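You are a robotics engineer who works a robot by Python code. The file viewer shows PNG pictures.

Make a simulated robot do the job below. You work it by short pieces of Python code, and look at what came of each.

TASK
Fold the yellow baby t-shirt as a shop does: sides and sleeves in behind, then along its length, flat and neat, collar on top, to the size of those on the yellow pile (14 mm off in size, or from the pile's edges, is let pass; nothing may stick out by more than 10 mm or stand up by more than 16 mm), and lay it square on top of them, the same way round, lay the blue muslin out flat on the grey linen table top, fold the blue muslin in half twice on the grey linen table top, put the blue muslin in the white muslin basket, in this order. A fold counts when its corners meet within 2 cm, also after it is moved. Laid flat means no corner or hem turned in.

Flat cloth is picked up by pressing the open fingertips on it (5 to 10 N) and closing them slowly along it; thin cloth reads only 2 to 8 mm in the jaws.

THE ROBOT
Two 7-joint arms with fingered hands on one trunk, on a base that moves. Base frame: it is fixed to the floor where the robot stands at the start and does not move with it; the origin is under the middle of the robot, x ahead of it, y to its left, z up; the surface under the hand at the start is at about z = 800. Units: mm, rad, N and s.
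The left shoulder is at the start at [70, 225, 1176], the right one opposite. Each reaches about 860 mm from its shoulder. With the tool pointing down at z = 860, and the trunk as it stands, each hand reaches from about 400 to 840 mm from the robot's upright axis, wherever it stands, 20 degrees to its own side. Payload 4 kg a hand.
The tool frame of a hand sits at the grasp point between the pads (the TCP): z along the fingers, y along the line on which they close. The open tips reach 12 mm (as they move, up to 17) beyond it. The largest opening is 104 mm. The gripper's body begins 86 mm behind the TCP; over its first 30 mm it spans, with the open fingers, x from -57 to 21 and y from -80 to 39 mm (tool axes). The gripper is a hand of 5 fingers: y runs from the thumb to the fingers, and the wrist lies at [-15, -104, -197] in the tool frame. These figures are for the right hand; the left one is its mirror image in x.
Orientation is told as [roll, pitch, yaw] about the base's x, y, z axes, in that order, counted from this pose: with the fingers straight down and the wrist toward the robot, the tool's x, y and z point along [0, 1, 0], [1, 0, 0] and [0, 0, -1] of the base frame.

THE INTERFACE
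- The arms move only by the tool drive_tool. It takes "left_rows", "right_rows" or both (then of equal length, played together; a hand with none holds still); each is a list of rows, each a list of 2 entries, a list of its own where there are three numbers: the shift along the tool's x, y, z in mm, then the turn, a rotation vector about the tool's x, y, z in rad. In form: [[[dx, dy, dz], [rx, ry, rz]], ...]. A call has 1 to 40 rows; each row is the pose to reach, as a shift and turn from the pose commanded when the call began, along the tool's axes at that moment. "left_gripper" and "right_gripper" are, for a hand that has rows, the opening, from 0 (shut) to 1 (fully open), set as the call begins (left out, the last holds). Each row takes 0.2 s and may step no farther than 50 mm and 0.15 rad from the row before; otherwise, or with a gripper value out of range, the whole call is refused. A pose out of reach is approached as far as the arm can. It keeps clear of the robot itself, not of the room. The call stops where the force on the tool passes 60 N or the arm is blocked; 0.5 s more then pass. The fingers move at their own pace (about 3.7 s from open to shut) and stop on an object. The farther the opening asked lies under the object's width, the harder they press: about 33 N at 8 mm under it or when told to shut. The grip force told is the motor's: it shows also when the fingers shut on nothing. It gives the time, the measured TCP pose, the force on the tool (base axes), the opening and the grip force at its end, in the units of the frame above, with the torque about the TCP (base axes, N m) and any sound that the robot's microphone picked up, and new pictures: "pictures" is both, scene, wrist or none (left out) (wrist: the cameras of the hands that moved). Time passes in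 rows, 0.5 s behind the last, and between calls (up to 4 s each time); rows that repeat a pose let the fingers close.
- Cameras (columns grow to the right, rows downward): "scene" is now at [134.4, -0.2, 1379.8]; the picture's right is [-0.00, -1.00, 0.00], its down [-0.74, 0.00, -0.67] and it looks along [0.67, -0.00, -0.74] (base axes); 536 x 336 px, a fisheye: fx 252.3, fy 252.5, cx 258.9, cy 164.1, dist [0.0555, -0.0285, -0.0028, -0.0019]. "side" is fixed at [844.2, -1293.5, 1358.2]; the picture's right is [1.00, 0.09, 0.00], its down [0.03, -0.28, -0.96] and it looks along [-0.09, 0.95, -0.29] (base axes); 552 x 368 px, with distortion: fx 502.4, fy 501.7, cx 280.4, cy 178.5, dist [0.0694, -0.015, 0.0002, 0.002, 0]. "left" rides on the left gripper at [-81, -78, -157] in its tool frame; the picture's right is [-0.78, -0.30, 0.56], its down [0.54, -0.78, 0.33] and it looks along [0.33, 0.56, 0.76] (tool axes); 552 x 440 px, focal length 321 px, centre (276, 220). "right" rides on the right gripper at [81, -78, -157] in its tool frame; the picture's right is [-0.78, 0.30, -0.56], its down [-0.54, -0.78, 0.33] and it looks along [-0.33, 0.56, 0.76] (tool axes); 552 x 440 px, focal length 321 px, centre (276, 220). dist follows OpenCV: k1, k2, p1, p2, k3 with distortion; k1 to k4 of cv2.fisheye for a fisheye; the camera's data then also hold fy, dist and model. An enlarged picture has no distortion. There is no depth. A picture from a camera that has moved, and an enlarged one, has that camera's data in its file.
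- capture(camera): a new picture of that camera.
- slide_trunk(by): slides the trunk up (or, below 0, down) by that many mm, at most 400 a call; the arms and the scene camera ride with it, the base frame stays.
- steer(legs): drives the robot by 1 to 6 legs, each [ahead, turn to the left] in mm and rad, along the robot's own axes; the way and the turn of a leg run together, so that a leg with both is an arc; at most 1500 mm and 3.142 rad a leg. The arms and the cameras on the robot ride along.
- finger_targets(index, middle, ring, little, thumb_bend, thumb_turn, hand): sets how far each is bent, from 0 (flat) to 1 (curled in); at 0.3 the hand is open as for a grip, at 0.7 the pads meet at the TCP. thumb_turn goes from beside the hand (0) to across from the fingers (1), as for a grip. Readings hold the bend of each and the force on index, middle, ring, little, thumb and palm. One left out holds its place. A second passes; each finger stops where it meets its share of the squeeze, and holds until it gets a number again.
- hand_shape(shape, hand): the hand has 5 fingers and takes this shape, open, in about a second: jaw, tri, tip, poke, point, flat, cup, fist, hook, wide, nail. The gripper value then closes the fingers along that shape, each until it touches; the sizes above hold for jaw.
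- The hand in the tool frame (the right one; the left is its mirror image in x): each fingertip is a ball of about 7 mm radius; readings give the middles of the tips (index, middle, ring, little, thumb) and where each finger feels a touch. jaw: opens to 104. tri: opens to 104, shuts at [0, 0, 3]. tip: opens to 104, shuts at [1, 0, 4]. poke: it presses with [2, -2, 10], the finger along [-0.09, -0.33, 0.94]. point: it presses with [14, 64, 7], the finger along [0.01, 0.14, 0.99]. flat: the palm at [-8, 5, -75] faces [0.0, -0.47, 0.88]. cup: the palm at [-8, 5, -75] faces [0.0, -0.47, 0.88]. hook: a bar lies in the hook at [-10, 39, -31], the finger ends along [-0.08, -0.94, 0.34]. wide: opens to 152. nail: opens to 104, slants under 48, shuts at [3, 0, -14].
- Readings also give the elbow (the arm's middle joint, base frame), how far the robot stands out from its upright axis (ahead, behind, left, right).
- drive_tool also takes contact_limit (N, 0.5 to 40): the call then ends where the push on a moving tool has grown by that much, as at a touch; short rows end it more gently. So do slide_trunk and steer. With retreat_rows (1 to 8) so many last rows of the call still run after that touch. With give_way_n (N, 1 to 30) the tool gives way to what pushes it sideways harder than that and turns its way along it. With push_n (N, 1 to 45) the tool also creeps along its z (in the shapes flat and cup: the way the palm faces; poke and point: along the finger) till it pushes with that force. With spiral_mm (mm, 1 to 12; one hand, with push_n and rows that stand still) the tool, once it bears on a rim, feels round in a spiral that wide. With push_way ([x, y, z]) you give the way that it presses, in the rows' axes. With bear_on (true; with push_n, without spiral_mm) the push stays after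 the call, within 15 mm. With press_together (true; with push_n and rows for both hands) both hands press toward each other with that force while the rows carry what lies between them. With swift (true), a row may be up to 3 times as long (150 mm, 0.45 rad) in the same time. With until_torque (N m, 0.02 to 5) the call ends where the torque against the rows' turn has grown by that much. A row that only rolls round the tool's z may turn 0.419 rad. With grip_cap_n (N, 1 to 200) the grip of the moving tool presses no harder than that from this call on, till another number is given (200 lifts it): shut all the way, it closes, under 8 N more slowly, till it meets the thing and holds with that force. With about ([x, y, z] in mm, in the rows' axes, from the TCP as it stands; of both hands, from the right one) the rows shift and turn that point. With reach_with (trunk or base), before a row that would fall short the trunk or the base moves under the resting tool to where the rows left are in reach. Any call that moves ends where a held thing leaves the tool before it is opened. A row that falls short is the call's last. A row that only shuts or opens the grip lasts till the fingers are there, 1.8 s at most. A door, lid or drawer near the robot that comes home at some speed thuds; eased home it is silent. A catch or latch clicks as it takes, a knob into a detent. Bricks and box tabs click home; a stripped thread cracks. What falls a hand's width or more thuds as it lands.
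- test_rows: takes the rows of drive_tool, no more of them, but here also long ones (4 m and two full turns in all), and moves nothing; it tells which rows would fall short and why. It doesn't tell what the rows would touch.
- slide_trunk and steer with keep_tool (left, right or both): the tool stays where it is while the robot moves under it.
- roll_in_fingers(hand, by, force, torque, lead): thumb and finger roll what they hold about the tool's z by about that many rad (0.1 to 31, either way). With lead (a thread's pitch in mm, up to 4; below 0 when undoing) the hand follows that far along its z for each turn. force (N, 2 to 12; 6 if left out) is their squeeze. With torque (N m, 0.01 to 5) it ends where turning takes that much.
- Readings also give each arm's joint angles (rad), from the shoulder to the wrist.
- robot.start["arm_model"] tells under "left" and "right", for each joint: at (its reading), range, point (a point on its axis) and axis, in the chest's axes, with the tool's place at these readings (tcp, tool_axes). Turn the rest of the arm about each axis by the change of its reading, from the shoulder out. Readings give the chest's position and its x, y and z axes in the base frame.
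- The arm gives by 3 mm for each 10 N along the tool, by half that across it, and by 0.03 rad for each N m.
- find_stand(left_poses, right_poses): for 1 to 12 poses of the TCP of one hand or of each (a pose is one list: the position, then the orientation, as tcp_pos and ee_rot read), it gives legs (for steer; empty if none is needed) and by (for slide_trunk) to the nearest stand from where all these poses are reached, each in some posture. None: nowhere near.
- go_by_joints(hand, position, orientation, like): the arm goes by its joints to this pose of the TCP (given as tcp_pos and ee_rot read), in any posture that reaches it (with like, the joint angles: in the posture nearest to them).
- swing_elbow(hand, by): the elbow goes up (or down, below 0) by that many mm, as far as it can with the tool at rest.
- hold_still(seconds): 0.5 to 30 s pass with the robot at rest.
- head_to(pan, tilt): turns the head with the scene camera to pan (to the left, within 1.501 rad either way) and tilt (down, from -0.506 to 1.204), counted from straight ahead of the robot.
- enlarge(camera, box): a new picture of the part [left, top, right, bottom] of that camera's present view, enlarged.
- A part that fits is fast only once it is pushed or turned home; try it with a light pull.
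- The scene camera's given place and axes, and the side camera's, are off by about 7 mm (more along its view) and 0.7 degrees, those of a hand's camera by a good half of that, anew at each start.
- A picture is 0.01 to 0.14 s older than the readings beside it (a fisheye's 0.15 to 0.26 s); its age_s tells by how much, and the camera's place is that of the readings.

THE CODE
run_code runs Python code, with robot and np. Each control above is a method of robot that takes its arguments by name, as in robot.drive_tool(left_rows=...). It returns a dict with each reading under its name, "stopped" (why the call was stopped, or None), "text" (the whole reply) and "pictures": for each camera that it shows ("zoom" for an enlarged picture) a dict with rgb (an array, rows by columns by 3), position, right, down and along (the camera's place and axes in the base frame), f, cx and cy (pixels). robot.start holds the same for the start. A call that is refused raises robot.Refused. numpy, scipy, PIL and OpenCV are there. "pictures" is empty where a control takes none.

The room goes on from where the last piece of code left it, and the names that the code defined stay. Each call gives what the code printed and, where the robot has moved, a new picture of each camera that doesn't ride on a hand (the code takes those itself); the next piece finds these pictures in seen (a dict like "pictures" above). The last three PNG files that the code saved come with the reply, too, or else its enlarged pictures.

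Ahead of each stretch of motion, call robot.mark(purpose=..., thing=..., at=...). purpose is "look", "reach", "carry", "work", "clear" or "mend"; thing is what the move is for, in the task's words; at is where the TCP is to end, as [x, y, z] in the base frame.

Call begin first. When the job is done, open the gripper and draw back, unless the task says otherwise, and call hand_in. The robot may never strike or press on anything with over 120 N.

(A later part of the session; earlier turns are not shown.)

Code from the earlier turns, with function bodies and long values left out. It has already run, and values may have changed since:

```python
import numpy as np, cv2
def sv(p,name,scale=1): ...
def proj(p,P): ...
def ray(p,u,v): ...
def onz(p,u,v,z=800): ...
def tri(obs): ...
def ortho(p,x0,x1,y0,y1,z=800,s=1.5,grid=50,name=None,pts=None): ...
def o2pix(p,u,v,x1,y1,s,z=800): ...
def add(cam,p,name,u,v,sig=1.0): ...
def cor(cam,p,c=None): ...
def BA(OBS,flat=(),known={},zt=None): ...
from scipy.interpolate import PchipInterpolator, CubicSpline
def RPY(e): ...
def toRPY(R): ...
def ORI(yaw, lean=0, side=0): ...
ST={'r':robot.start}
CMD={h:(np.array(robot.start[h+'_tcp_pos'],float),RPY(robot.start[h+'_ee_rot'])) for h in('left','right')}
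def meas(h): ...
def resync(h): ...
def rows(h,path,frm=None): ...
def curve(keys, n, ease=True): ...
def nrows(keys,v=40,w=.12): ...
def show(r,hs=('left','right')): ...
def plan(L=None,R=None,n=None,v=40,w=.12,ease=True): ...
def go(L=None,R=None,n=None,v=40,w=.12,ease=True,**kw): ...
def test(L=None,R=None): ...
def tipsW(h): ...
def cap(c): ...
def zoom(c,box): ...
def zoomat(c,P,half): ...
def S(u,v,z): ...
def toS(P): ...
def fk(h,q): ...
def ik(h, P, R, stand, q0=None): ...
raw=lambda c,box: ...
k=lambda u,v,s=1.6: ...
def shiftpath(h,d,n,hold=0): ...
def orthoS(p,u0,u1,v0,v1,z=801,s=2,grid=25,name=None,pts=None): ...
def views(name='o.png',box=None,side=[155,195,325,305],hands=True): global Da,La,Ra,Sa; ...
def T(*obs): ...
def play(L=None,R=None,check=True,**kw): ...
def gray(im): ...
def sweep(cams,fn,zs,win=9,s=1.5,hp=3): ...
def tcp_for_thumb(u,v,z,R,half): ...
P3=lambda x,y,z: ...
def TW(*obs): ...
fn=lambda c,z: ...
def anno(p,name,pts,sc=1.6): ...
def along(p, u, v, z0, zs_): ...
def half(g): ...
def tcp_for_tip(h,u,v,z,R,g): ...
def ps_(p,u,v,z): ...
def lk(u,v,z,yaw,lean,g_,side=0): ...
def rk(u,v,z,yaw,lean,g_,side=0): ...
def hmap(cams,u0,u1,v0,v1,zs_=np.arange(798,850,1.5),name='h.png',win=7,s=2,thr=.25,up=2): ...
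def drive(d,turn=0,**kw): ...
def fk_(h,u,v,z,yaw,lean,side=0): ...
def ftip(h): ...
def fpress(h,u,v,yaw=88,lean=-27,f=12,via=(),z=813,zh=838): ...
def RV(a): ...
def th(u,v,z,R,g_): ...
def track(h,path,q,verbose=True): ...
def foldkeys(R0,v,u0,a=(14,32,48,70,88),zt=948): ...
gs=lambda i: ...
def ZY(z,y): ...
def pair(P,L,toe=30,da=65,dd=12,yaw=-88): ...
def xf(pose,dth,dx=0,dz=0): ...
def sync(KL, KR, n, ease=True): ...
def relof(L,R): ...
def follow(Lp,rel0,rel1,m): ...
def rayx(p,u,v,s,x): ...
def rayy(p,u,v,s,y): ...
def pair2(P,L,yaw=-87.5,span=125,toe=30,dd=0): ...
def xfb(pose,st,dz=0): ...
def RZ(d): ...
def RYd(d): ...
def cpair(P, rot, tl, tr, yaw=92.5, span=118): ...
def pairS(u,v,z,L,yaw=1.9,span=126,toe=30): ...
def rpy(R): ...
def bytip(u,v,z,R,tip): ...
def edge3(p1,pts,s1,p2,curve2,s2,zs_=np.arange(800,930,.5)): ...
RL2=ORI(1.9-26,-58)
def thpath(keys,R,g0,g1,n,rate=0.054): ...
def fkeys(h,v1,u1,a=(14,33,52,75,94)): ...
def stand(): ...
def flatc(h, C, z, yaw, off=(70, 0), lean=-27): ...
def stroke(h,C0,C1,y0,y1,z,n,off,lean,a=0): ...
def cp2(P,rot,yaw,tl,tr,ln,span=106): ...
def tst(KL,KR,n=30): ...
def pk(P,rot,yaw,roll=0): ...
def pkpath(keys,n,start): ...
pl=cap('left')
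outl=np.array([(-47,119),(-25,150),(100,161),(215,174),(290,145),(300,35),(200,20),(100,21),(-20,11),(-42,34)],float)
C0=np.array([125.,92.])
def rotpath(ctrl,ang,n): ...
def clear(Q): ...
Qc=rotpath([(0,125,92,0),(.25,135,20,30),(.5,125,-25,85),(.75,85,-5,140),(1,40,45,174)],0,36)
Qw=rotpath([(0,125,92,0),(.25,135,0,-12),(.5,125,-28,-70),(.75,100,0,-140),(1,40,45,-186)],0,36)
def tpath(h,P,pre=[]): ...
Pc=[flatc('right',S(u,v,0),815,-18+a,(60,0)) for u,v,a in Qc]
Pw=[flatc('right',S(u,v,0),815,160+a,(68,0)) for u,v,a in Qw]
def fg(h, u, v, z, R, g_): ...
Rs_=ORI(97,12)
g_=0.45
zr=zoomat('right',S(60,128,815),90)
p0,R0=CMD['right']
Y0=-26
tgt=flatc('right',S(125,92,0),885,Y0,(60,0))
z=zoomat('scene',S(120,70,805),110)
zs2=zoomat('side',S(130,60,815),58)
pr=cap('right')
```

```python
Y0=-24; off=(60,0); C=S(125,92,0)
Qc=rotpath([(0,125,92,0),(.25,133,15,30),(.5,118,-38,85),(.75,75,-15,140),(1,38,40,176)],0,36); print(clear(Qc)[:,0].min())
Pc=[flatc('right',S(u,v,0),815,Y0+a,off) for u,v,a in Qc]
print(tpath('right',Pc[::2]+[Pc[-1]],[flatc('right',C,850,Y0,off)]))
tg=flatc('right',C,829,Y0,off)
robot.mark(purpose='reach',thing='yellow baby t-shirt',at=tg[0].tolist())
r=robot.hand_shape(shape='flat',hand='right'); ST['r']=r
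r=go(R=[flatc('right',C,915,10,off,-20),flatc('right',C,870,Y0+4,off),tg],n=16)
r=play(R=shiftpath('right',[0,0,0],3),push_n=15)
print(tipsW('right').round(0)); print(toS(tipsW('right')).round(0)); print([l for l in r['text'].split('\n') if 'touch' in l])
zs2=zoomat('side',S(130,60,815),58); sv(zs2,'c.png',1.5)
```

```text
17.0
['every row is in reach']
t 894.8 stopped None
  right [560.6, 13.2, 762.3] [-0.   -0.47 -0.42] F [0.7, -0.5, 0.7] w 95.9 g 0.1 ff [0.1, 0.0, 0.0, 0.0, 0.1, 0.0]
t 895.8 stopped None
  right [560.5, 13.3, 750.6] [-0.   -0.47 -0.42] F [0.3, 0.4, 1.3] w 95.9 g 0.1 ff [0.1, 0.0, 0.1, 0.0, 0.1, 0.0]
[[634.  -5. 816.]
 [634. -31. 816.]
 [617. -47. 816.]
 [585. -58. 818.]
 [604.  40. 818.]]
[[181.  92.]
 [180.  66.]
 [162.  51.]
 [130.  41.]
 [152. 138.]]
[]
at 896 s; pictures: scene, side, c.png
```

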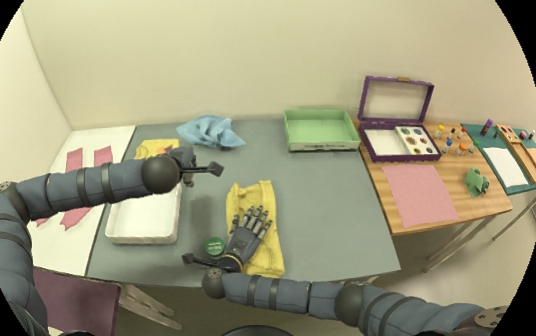

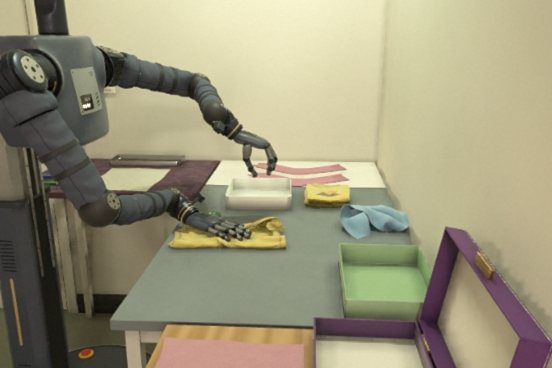

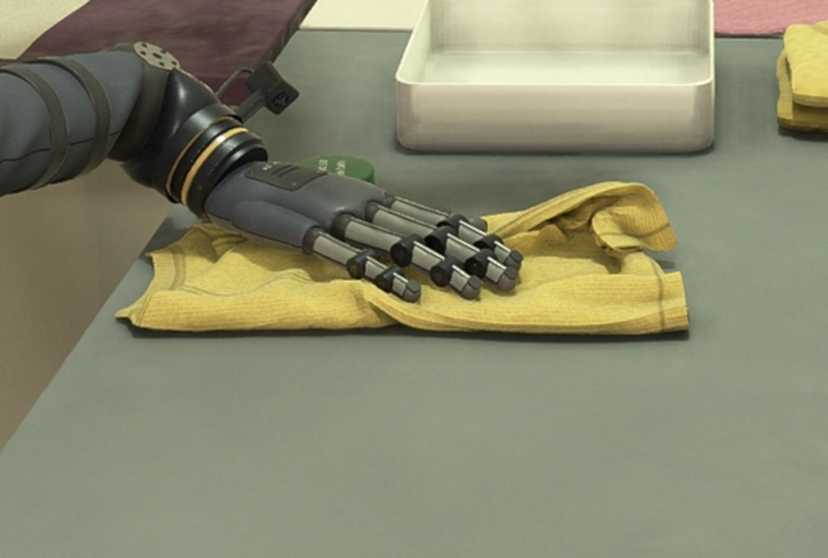

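```python
robot.mark(purpose='work',thing='yellow baby t-shirt',at=Pc[-1][0].tolist())
r=play(R=shiftpath('right',[0,0,0],4),push_n=15)
print(tipsW('right').round(1)); print(CMD['right'][0]); print(r['text'][:900])
zc=zoomat('scene',S(100,130,815),50); sv(zc,'b.png',1.2)
```

```text
t 897.4 stopped None
  right [560.5, 14.6, 743.7] [ 0.01 -0.47 -0.42] F [2.5, -0.1, 11.6] w 95.9 g 0.1 ff [0.0, 0.0, 0.0, 0.0, 0.1, 0.0]
[[634.   -4.8 809.6]
 [634.5 -29.4 810.3]
 [616.4 -47.  810. ]
 [584.1 -57.4 811. ]
 [603.9  39.  811.6]]
[560.70735441  14.3672412  740.72355814]
time: 897.4
left_tcp_pos: [648.7, 154.1, 949.1]
left_ee_rot: [-0.002, -0.175, 0.089]
left_ft_force: [0.7, -0.8, 1.8]
left_mean force: [0.71, -0.77, 1.86]
left_moment: [0.23, 0.21, 0.28]
left_gripper_width: 27.6
left_grasp_force: 0.2
left_shape: jaw
left_bend: [0.6, 0.6, 0.6, 0.6, 0.59, 1.0]
left_finger forces: [0.1, 0.0, 0.0, 0.0, 0.0, 0.0]
left_fingertips: [[-6.0, 20.1, 4.6], [11.3, 19.2, 4.5], [28.2, 20.5, -0.1], [42.9, 23.1, -12.5], [-0.3, -21.3, 2.9]]
left_joint angles: [1.222, 0.826, -1.581, 2.028, 0.414, -1.293, 1.496]
left_elbow: [391.0, 439.0, 1173.0]
right_tcp_pos: [560.5, 14.6, 743.7]
right_ee_rot: [0.009, -0.473, -0.422]
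right_ft_force: [2.5, -0.1, 11.6]
right_mean force: [1.33, -0.53, 6.86]
right_moment: [0.15, 0.13, 0.3]
right_gripper_width: 95.9
right_grasp_force: 0.1
right_shape: flat
right_bend: [0.0, 0.0, 0.0, 0.0, 0.7, 0.0]
right_finger forces: [0.0, 0.0, 0.0, 0.0, 0.1,
at 898 s; pictures: scene, side, b.png
```

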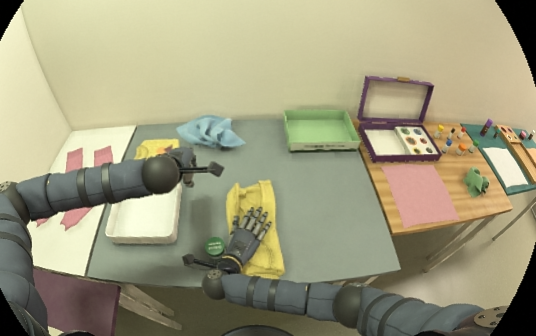

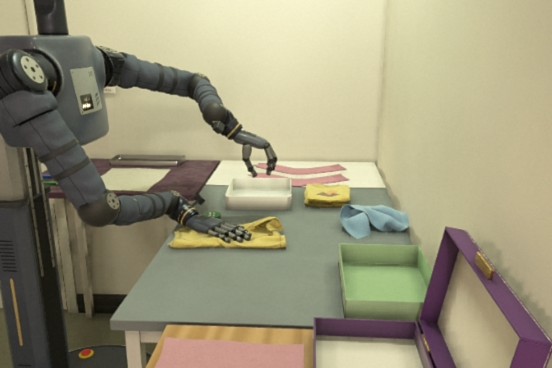

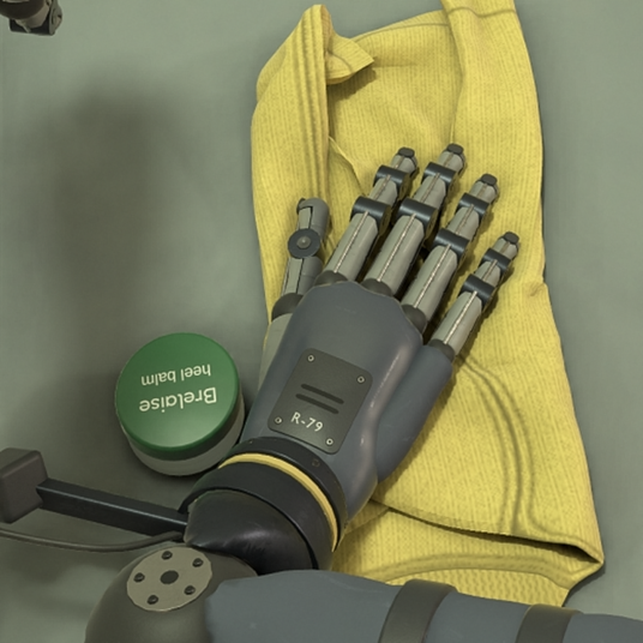

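```python
def rigid(h,Cs,Q,dz=0):
    p,R=CMD[h]; c=S(Cs[0],Cs[1],0); d=p-c
    return [(S(u,v,0)+RZ(a)@d+[0,0,dz],RZ(a)@R) for u,v,a in Q]
P=rigid('right',(125,92),Qc,2.5)
r=play(R=P)
z=zoomat('scene',S(40,40,805),120); orthoS(z,-130,260,-100,220,805,2.2,name='b.png')
zs2=zoomat('side',S(40,40,790),62); sv(zs2,'c.png',1.5)
```

```text
Traceback (most recent call last):
  File "code369", line 5, in <module>
    r=play(R=P)
  File "code36", line 11, in play
    if 'every row' not in t['text']: raise RuntimeError(t['text'])
                                     ^^^^^^^^^^^^^^^^^^^^^^^^^^^^^
RuntimeError: right hand would fall short: row 35, 36 (row 35: the arm is stretched; short by 4.0 mm and 0.017 rad; the last pose is in reach with the trunk moved by -100.0 mm; with reach_with the robot looks for a place from which the rows are in reach)
right fingertips at the last pose, as now bent (base frame): [[437.0, -60.0, 807.0], [438.0, -36.0, 807.0], [457.0, -20.0, 808.0], [490.0, -12.0, 808.0], [464.0, -106.0, 810.0]]
at 898 s; pictures: scene, side
```

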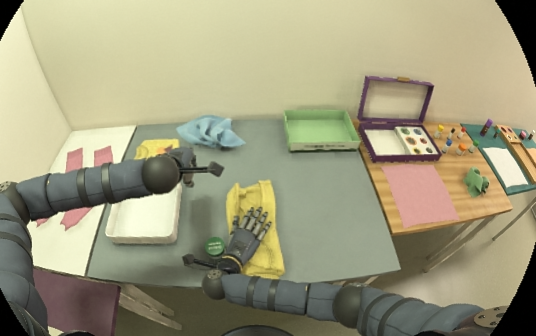

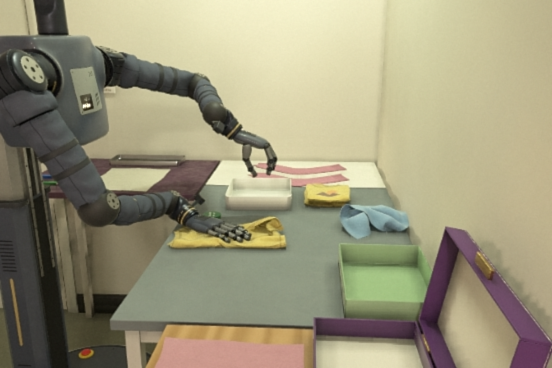

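```python
Qc=rotpath([(0,125,92,0),(.25,133,15,30),(.5,118,-38,85),(.75,72,-20,140),(1,36,20,176)],0,36); print(clear(Qc)[:,0].min())
P=rigid('right',(125,92),Qc,3.0)
robot.mark(purpose='work',thing='yellow baby t-shirt',at=P[-1][0].tolist())
r=play(R=P)
z=zoomat('scene',S(40,30,805),120); orthoS(z,-130,260,-120,200,805,2.2,name='b.png')
zs2=zoomat('side',S(40,30,790),62); sv(zs2,'c.png',1.5)
```

```text
18.0
t 906.0 stopped None
  right [507.0, -105.8, 744.5] [ 0.02 -0.48  2.64] F [0.8, 1.1, 6.3] w 95.9 g 0.1 ff [0.0, 0.1, 0.0, 0.0, 0.0, 0.0]
at 906 s; pictures: scene, side, b.png, c.png
```

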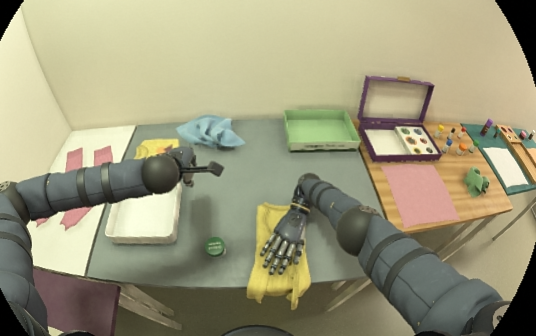

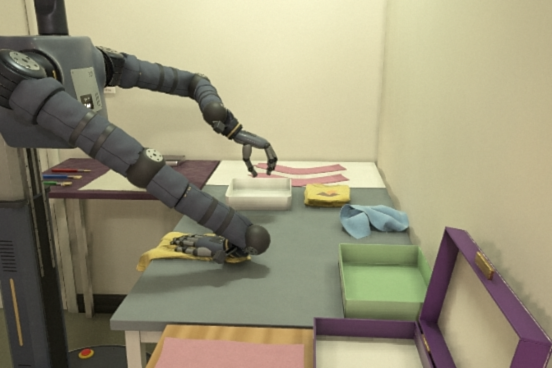

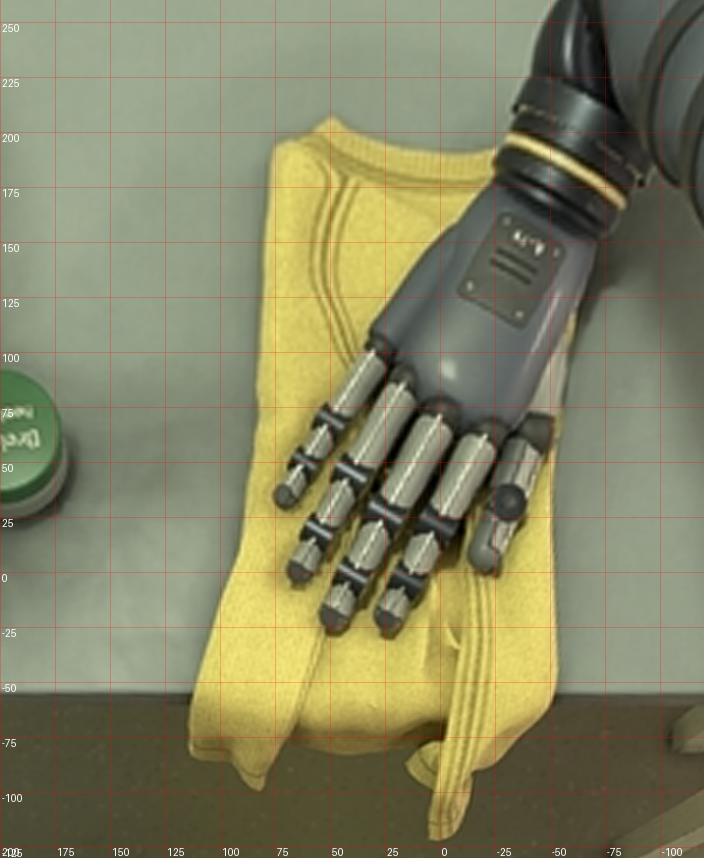

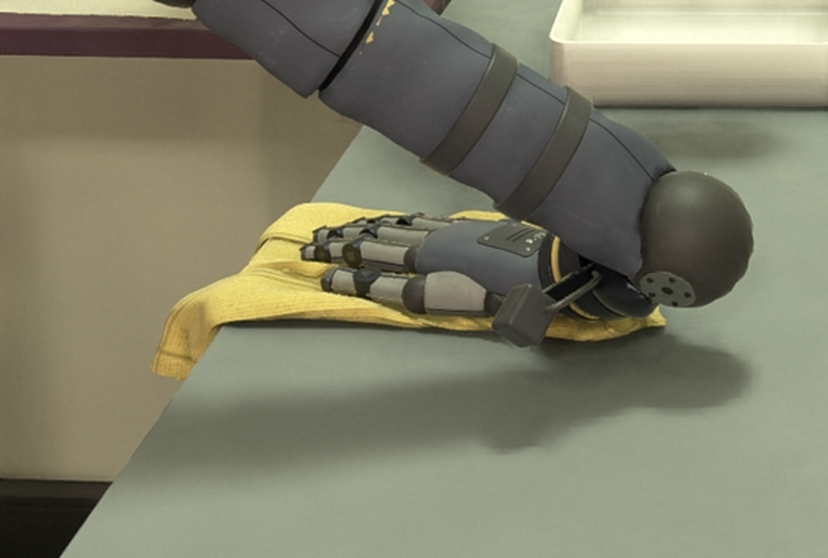

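```python
p0,R0=CMD['right']
KR=[(p0+[0,0,35],R0),(S(10,-60,850),ORI(100,-30)),(S(-70,-110,890),ORI(55,-38))]
KL=[(S(120,250,950),ORI(0,-15)),(S(-40,215,915),ORI(-12,-35)),(S(-135,150,820),RL2)]
print(tst(KL,KR,26))
robot.mark(purpose='reach',thing='yellow baby t-shirt',at=KL[-1][0].tolist())
r=play(**sync(KL,KR,26),lg=0.6)
r=robot.hand_shape(shape='jaw',hand='right'); ST['r']=r
z=zoomat('scene',S(40,30,805),120); orthoS(z,-130,260,-120,200,805,2.2,name='b.png')
pl=cap('left'); pr=cap('right'); sv(np.hstack([pl['rgb'],pr['rgb']]),'a.png',1.3)
zs2=zoomat('side',S(0,30,790),50); sv(zs2,'c.png',1.5)
```

```text
['left hand would fall short: row 10, 11, 12, 13, 14 (row 10: joint 4 at its end (1 is at the shoulder); short by 10.0 mm and 0.017 rad; another posture of the arm reaches the last pose; with reach_with the robot looks for a place f']
Traceback (most recent call last):
  File "code371", line 6, in <module>
    r=play(**sync(KL,KR,26),lg=0.6)
  File "code36", line 11, in play
    if 'every row' not in t['text']: raise RuntimeError(t['text'])
                                     ^^^^^^^^^^^^^^^^^^^^^^^^^^^^^
RuntimeError: left hand would fall short: row 10, 11, 12, 13, 14 (row 10: joint 4 at its end (1 is at the shoulder); short by 10.0 mm and 0.017 rad; another posture of the arm reaches the last pose; with reach_with the robot looks for a place from which the rows are in reach)
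left fingertips at the last pose, as now bent (base frame): [[328.0, 32.0, 835.0], [335.0, 48.0, 835.0], [339.0, 65.0, 837.0], [336.0, 81.0, 846.0], [310.0, 47.0, 800.0]]
right fingertips at the last pose, as now bent (base frame): [[415.0, -158.0, 967.0], [439.0, -162.0, 969.0], [453.0, -183.0, 969.0], [457.0, -215.0, 966.0], [371.0, -181.0, 962.0]]
at 906 s; pictures: scene, side
```

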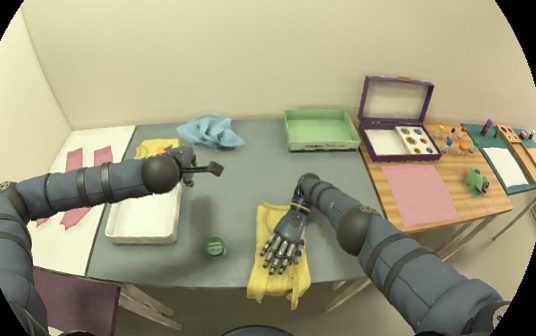

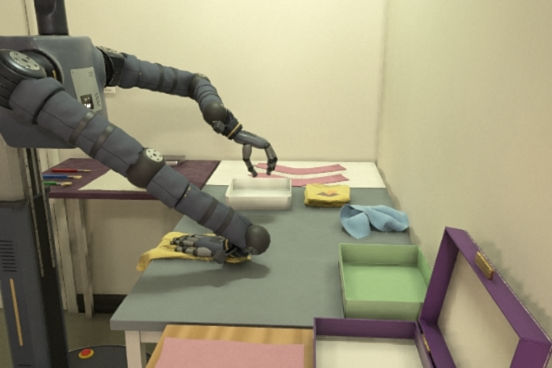

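```python
KR=[(p0+[0,0,35],R0),(S(10,-60,850),ORI(100,-30)),(S(-80,-110,860),ORI(50,-42))]
KL=[(S(130,205,915),ORI(-10,-12)),(S(-40,150,875),ORI(-26,-30)),(S(-138,140,815),RL2)]
print(tst(KL,KR,26))
robot.mark(purpose='reach',thing='yellow baby t-shirt',at=KL[-1][0].tolist())
r=play(**sync(KL,KR,26),lg=0.6)
r=robot.hand_shape(shape='jaw',hand='right'); ST['r']=r
z=zoomat('scene',S(40,30,805),120); orthoS(z,-130,260,-120,200,805,2.2,name='b.png')
pl=cap('left'); pr=cap('right'); sv(np.hstack([pl['rgb'],pr['rgb']]),'a.png',1.3)
zs2=zoomat('side',S(0,30,790),50); sv(zs2,'c.png',1.5)
```

```text
['every row is in reach']
t 912.1 stopped None
  left [314.9, 33.5, 814.7] [-0.   -1.01 -0.42] F [-0.3, -1.1, 2.6] w 61.2 g 0.0 ff [0.0, 0.0, 0.0, 0.1, 0.1, 0.0]
  right [379.1, -215.9, 860.4] [-0.   -0.73  0.87] F [0.7, -1.3, -0.1] w 95.9 g 0.0 ff [0.0, 0.0, 0.1, 0.1, 0.1, 0.0]
at 913 s; pictures: scene, side, b.png, a.png, c.png
```

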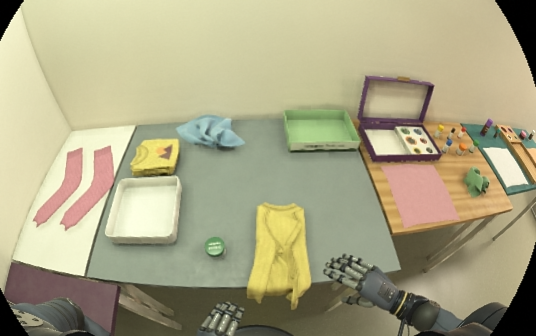

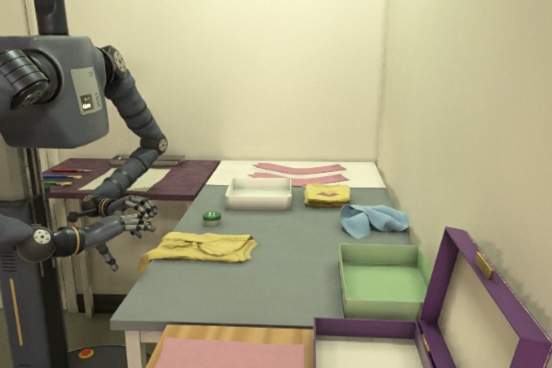

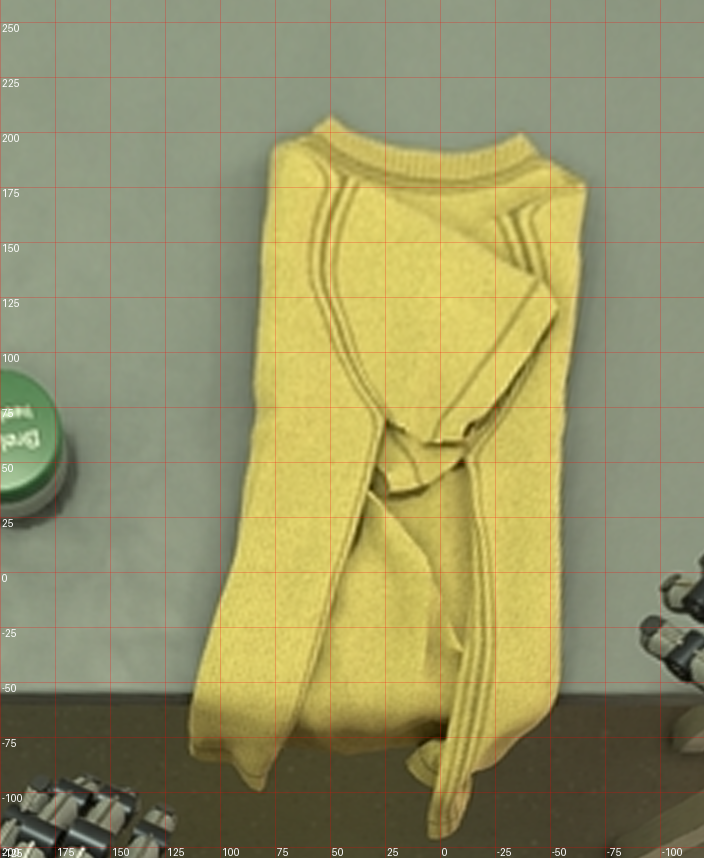

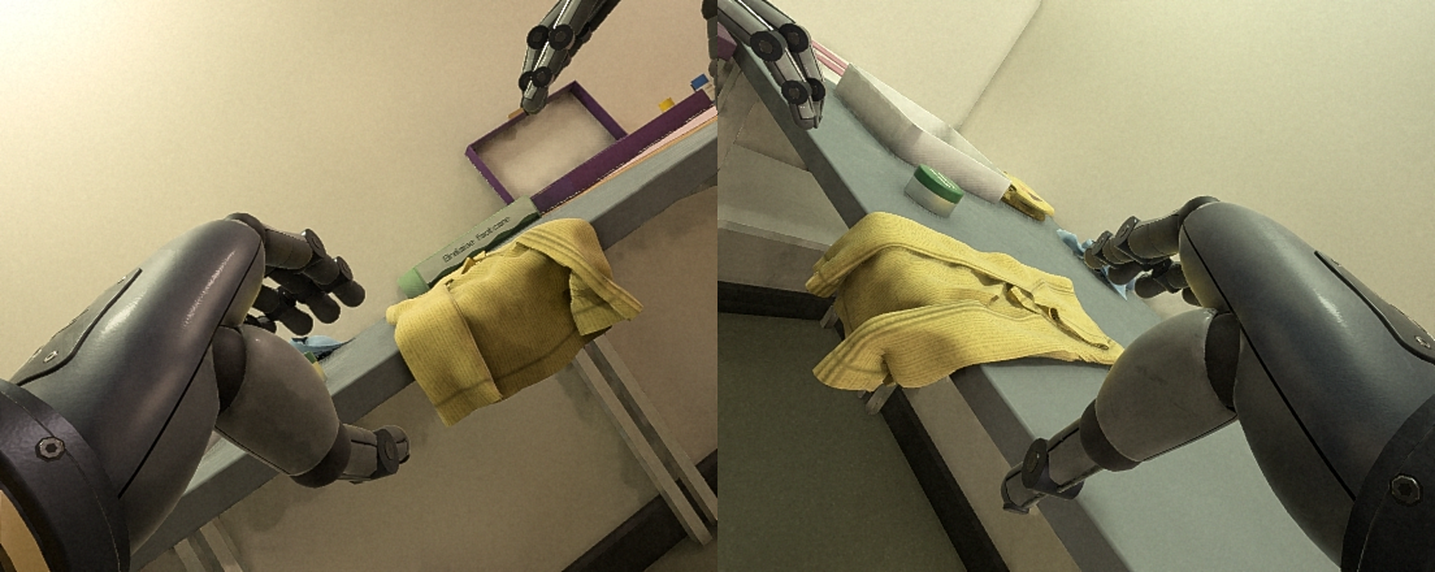

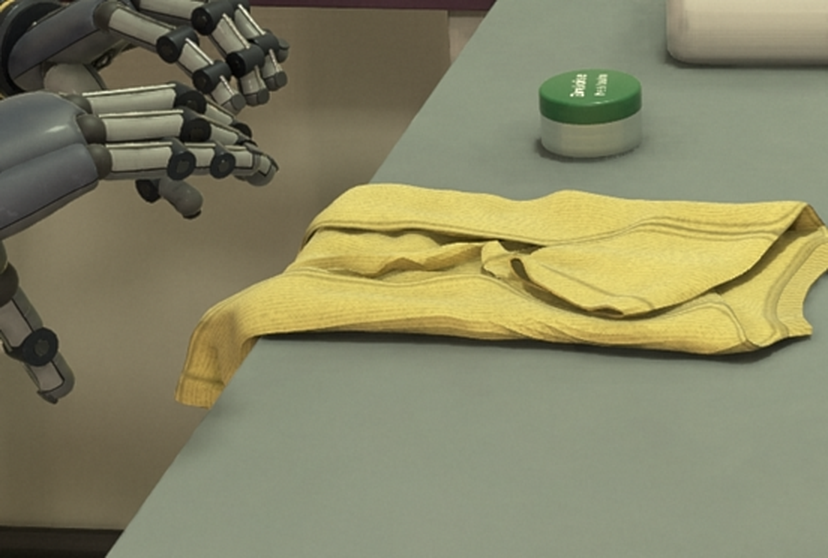

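```python
zl=zoomat('left',S(-75,35,770),120); sv(zl,'a.png',1.5)
zr=zoomat('right',S(-75,25,770),95); sv(zr,'b.png',1.5)
zc=zoomat('scene',S(-70,30,770),42); sv(zc,'c.png',1.5)
```

```text
at 913 s; pictures: a.png, b.png, c.png
```

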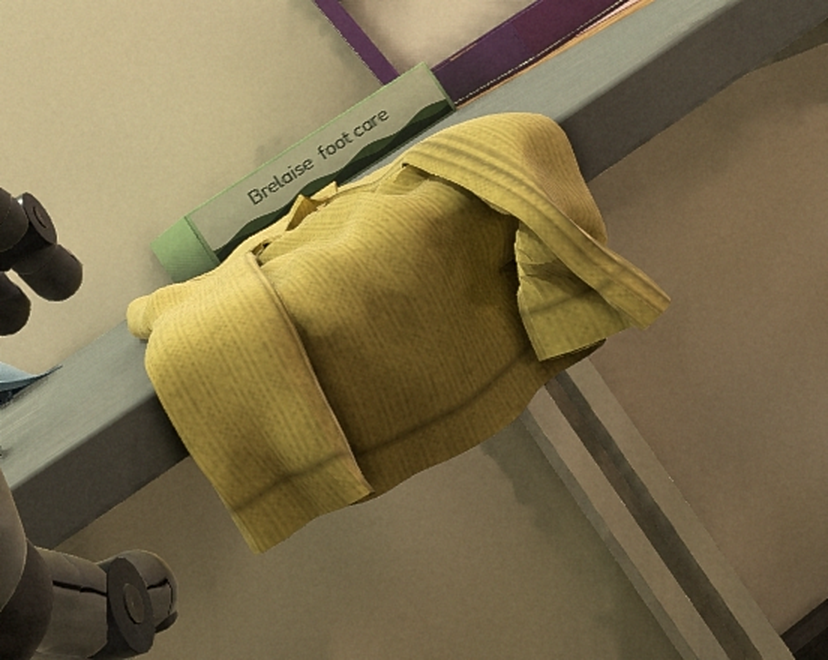

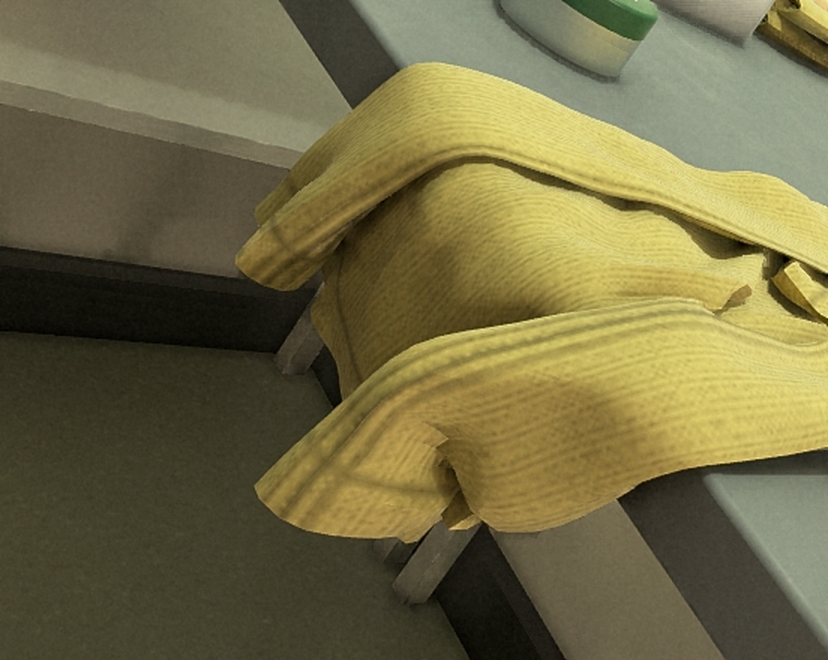

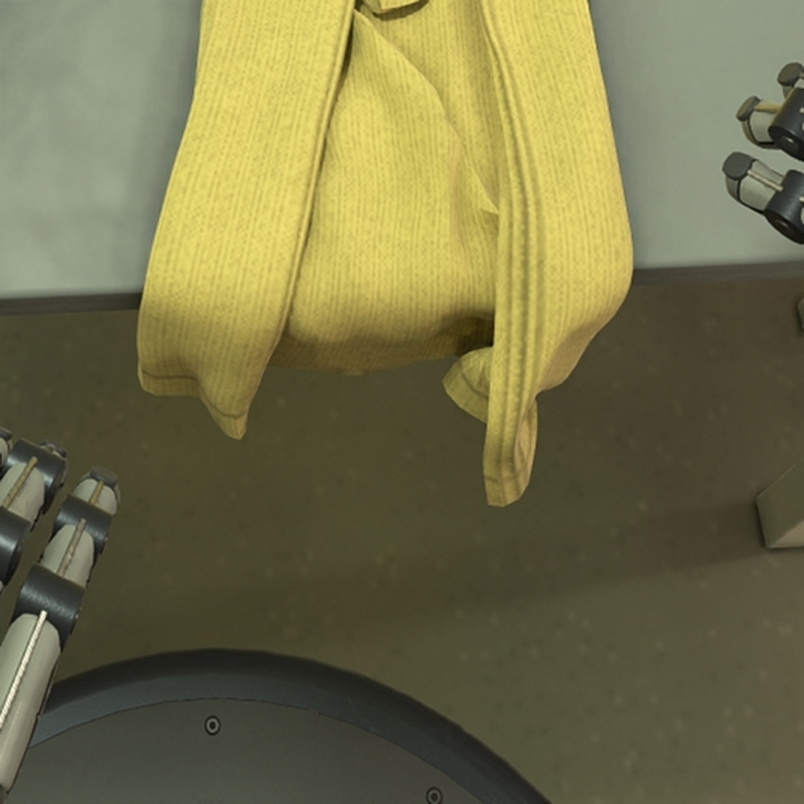

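```python
print('L corner',T((zl,370,497,1.5),(zr,238,265,1.5),(zc,240,438,1.5)))
print('L fold at hem',T((zl,256,553,1.5),(zr,257,222,1.5),(zc,141,390,1.5)))
print('L stitch seam',T((zl,340,457,1.5),(zr,268,232,1.5),(zc,245,415,1.5)))
print('R corner',T((zl,670,303,1.5),(zr,255,487,1.5),(zc,500,506,1.5)))
print('R pleat tip',T((zl,540,361,1.5),(zc,442,385,1.5)))
print('R pleat tip2',T((zl,540,361,1.5),(zr,403,541,1.5)))
print('R fold hem',T((zl,604,341,1.5),(zr,470,528,1.5)))
print('R seam');edge3(zl,[(420,150),(480,172),(530,205),(570,235),(620,268)],1.5,zc,[(500,100),(510,200),(512,300),(505,400),(500,490)],1.5,np.arange(720,850,.5))
print('L seam');edge3(zl,[(252,256),(280,305),(300,355),(320,410),(345,465)],1.5,zc,[(335,110),(318,180),(300,260),(283,330),(262,375),(243,432)],1.5,np.arange(720,850,.5))
print('body hem');edge3(zl,[(400,485),(450,460),(500,432),(530,400)],1.5,zc,[(270,366),(320,372),(360,374),(400,366),(450,356)],1.5,np.arange(720,850,.5))
```

```text
L corner (array([-86.6,  80.2, 743.5]), array([0.6, 1.3, 1.1]))
L fold at hem (array([-68.6, 113.5, 740.2]), array([2.8, 3. , 2.2]))
L stitch seam (array([-83.2,  79.5, 756.1]), array([1.1, 0.3, 1.3]))
R corner (array([-113.2,   -8.1,  749.2]), array([2.1, 1. , 1.5]))
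R pleat tip (array([-74. ,   8.2, 742.1]), array([0.6, 0.6]))
R pleat tip2 (array([-60.9,  -2.1, 731.6]), array([6.5, 6.5]))
R fold hem (array([-60.9, -16.6, 736.5]), array([5.6, 5.6]))
R seam
(420, 150) [-46. -13. 815.] 1.9
(480, 172) [-78.  -8. 801.] 1.0
(530, 205) [-92.  -7. 786.] 0.7
(570, 235) [-101.   -6.  775.] 0.3
(620, 268) [-111.   -6.  762.] 2.1
L seam
(252, 256) [-65.  64. 818.] 0.5
(280, 305) [-71.  67. 800.] 0.6
(300, 355) [-76.  72. 786.] 0.2
(320, 410) [-90.  80. 772.] 1.4
(345, 465) [-87.  82. 754.] 5.4
body hem
(400, 485) [-65.  65. 733.] 1.2
(450, 460) [-66.  48. 731.] 1.0
(500, 432) [-65.  29. 728.] 1.2
(530, 400) [-65.  14. 731.] 1.1
at 913 s; pictures: none, as the robot has not moved
```

```python
RLs=ORI(-52,-58); RRp=ORI(32,0)
KL=[th(-128,85,765,ORI(-40,-58),0.8),th(-98,42,752,RLs,0.9),th(-77,30,752,RLs,0.9)]
KR=[(S(10,-70,890),ORI(42,-20)),(S(105,8,860),ORI(34,-3)),(S(112,12,816),RRp)]
print(tst(KL,KR,18))
print(tst(KL+[th(-77,-35,752,RLs,0.9)],KR+[KR[-1]],24))
robot.mark(purpose='reach',thing='yellow baby t-shirt',at=KL[-1][0].tolist())
r=play(**sync(KL,KR,18),lg=0.9,rg=0.7)
print(toS(tipsW('left')).round(0),tipsW('left')[:,2].round(0)); print(toS(tipsW('right')).round(0),tipsW('right')[:,2].round(0))
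pl=cap('left'); sv(pl,'a.png',1.5)
zc=zoomat('scene',S(-70,30,770),50); sv(zc,'c.png',1.5)
```

```text
['every row is in reach']
['every row is in reach']
t 917.2 stopped None
  left [395.6, -96.0, 799.4] [ 0.01 -1.01 -0.92] F [-1.8, 1.2, 1.4] w 92.0 g 0.1 ff [0.0, 0.1, 0.0, 0.0, 0.0, 0.0]
  right [567.6, -88.0, 815.8] [-0.    0.    0.56] F [-0.8, 0.9, 3.8] w 73.5 g 0.1 ff [0.0, 0.0, 0.0, 0.1, 0.1, 0.0]
[[-47. -21.]
 [-33. -10.]
 [-20.   1.]
 [-19.  24.]
 [-76.  30.]] [844. 843. 844. 851. 751.]
[[145.  38.]
 [155.  24.]
 [164.  11.]
 [171.  -3.]
 [ 73. -11.]] [811. 811. 817. 829. 813.]
at 917 s; pictures: scene, side, a.png, c.png
```

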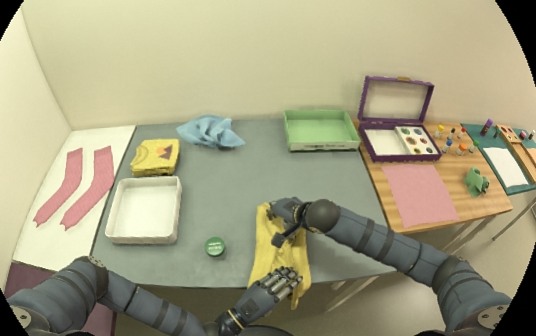

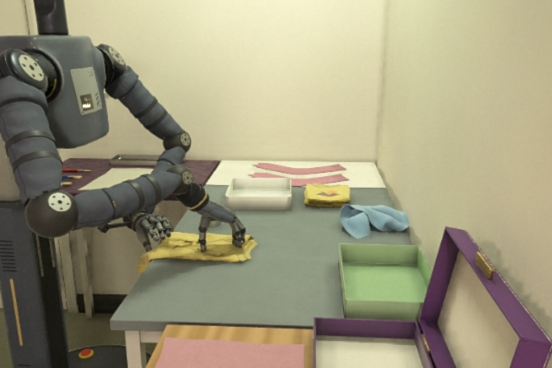

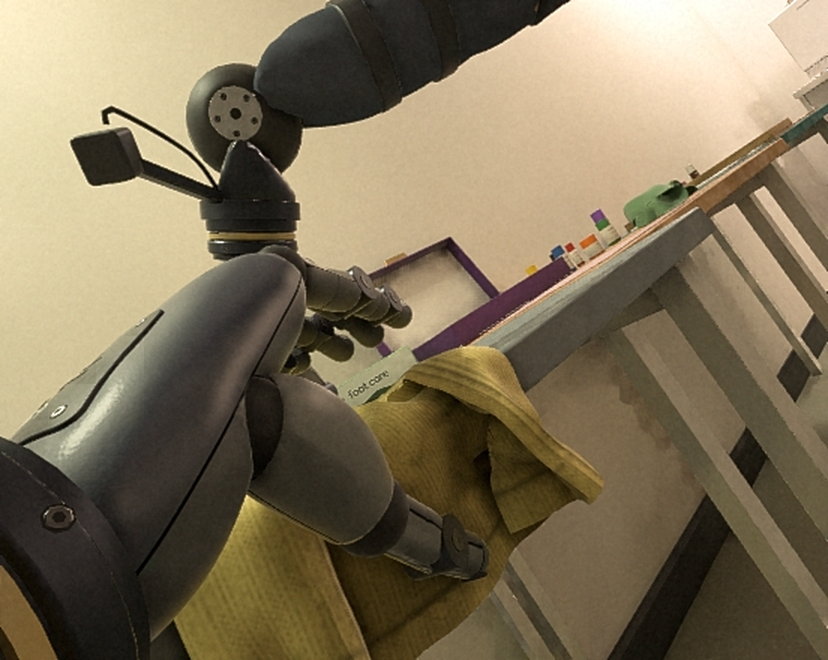

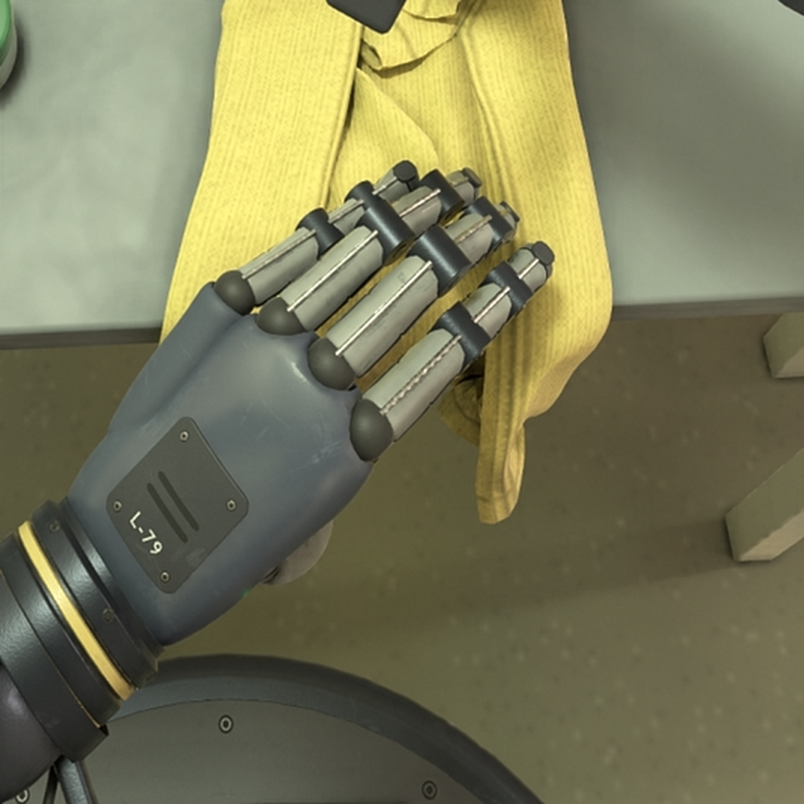

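```python
K=[th(-76,5,757,RLs,0.9),th(-75,-30,758,RLs,0.9)]
robot.mark(purpose='work',thing='yellow baby t-shirt',at=K[-1][0].tolist())
r=go(L=K,n=10)
pl=cap('left'); sv(pl,'a.png',1.5)
zc=zoomat('scene',S(-70,10,770),50); sv(zc,'c.png',1.5)
zs2=zoomat('side',S(-60,0,780),30); sv(zs2,'b.png',1.3)
```

```text
t 919.6 stopped None
  left [399.8, -155.1, 804.8] [ 0.01 -1.01 -0.92] F [-1.6, 1.2, 1.5] w 92.0 g 0.1 ff [0.0, 0.0, 0.1, 0.1, 0.1, 0.1]
at 920 s; pictures: scene, side, a.png, c.png, b.png
```

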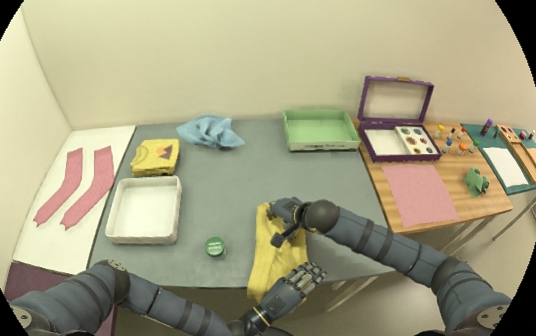

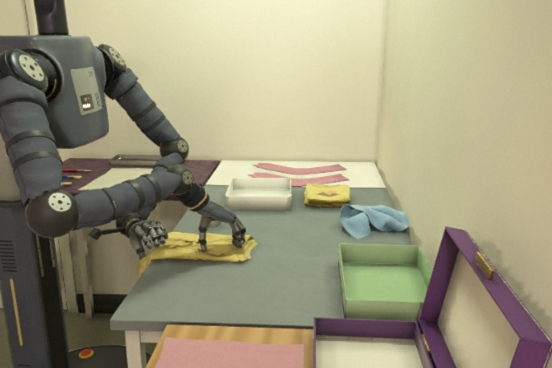

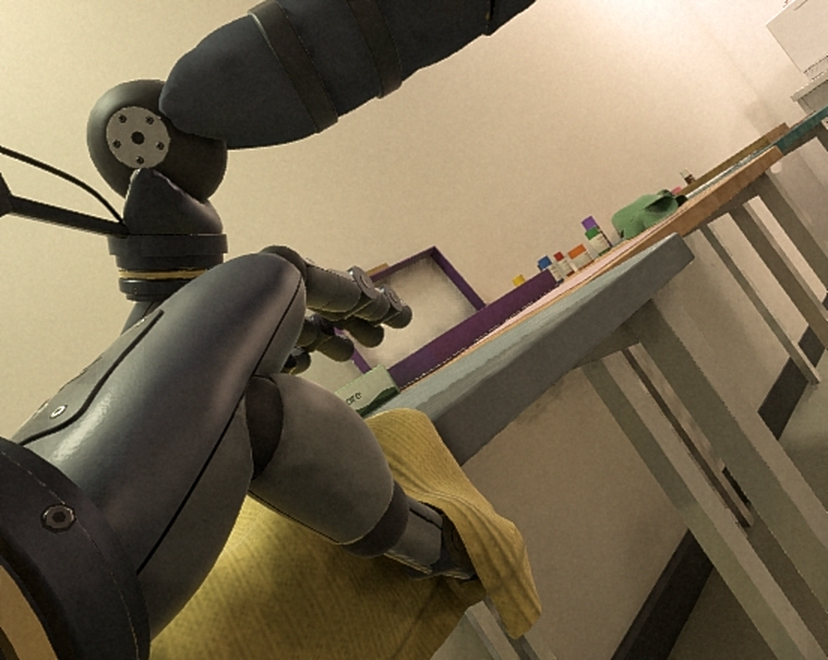

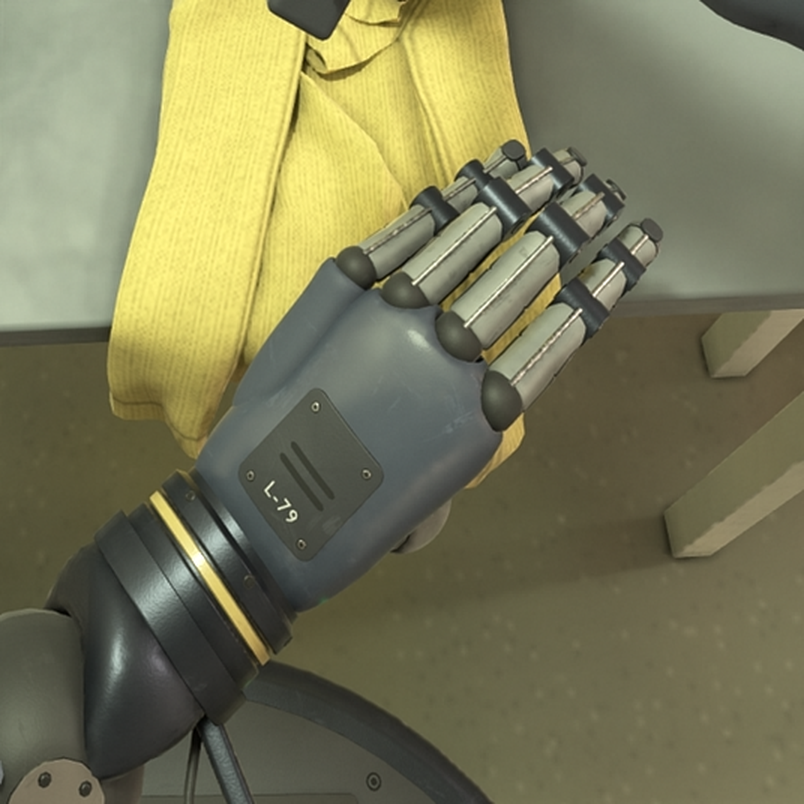

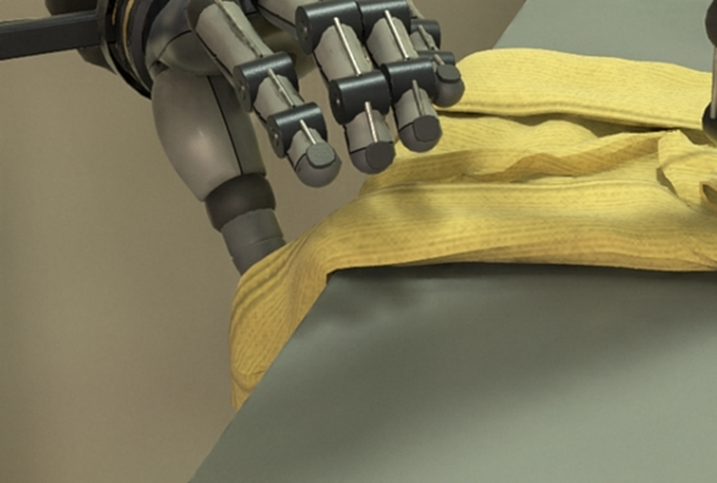

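```python
K=[th(-78,0,758,RLs,0.9),th(-88,32,758,RLs,0.9),th(-135,70,775,ORI(-40,-56),0.9)]
robot.mark(purpose='clear',thing='yellow baby t-shirt',at=K[-1][0].tolist())
r=go(L=K,n=12)
zl=zoomat('left',S(-75,20,770),150); sv(zl,'a.png',1.5)
zc=zoomat('scene',S(-70,20,770),50); sv(zc,'c.png',1.5)
zs2=zoomat('side',S(-60,0,780),30); sv(zs2,'b.png',1.3)
```

```text
t 922.7 stopped None
  left [341.8, -54.7, 821.5] [-0.   -0.98 -0.7 ] F [-1.5, -0.5, 0.1] w 92.0 g 0.1 ff [0.1, 0.0, 0.0, 0.1, 0.0, 0.1]
at 924 s; pictures: scene, side, a.png, c.png, b.png
```

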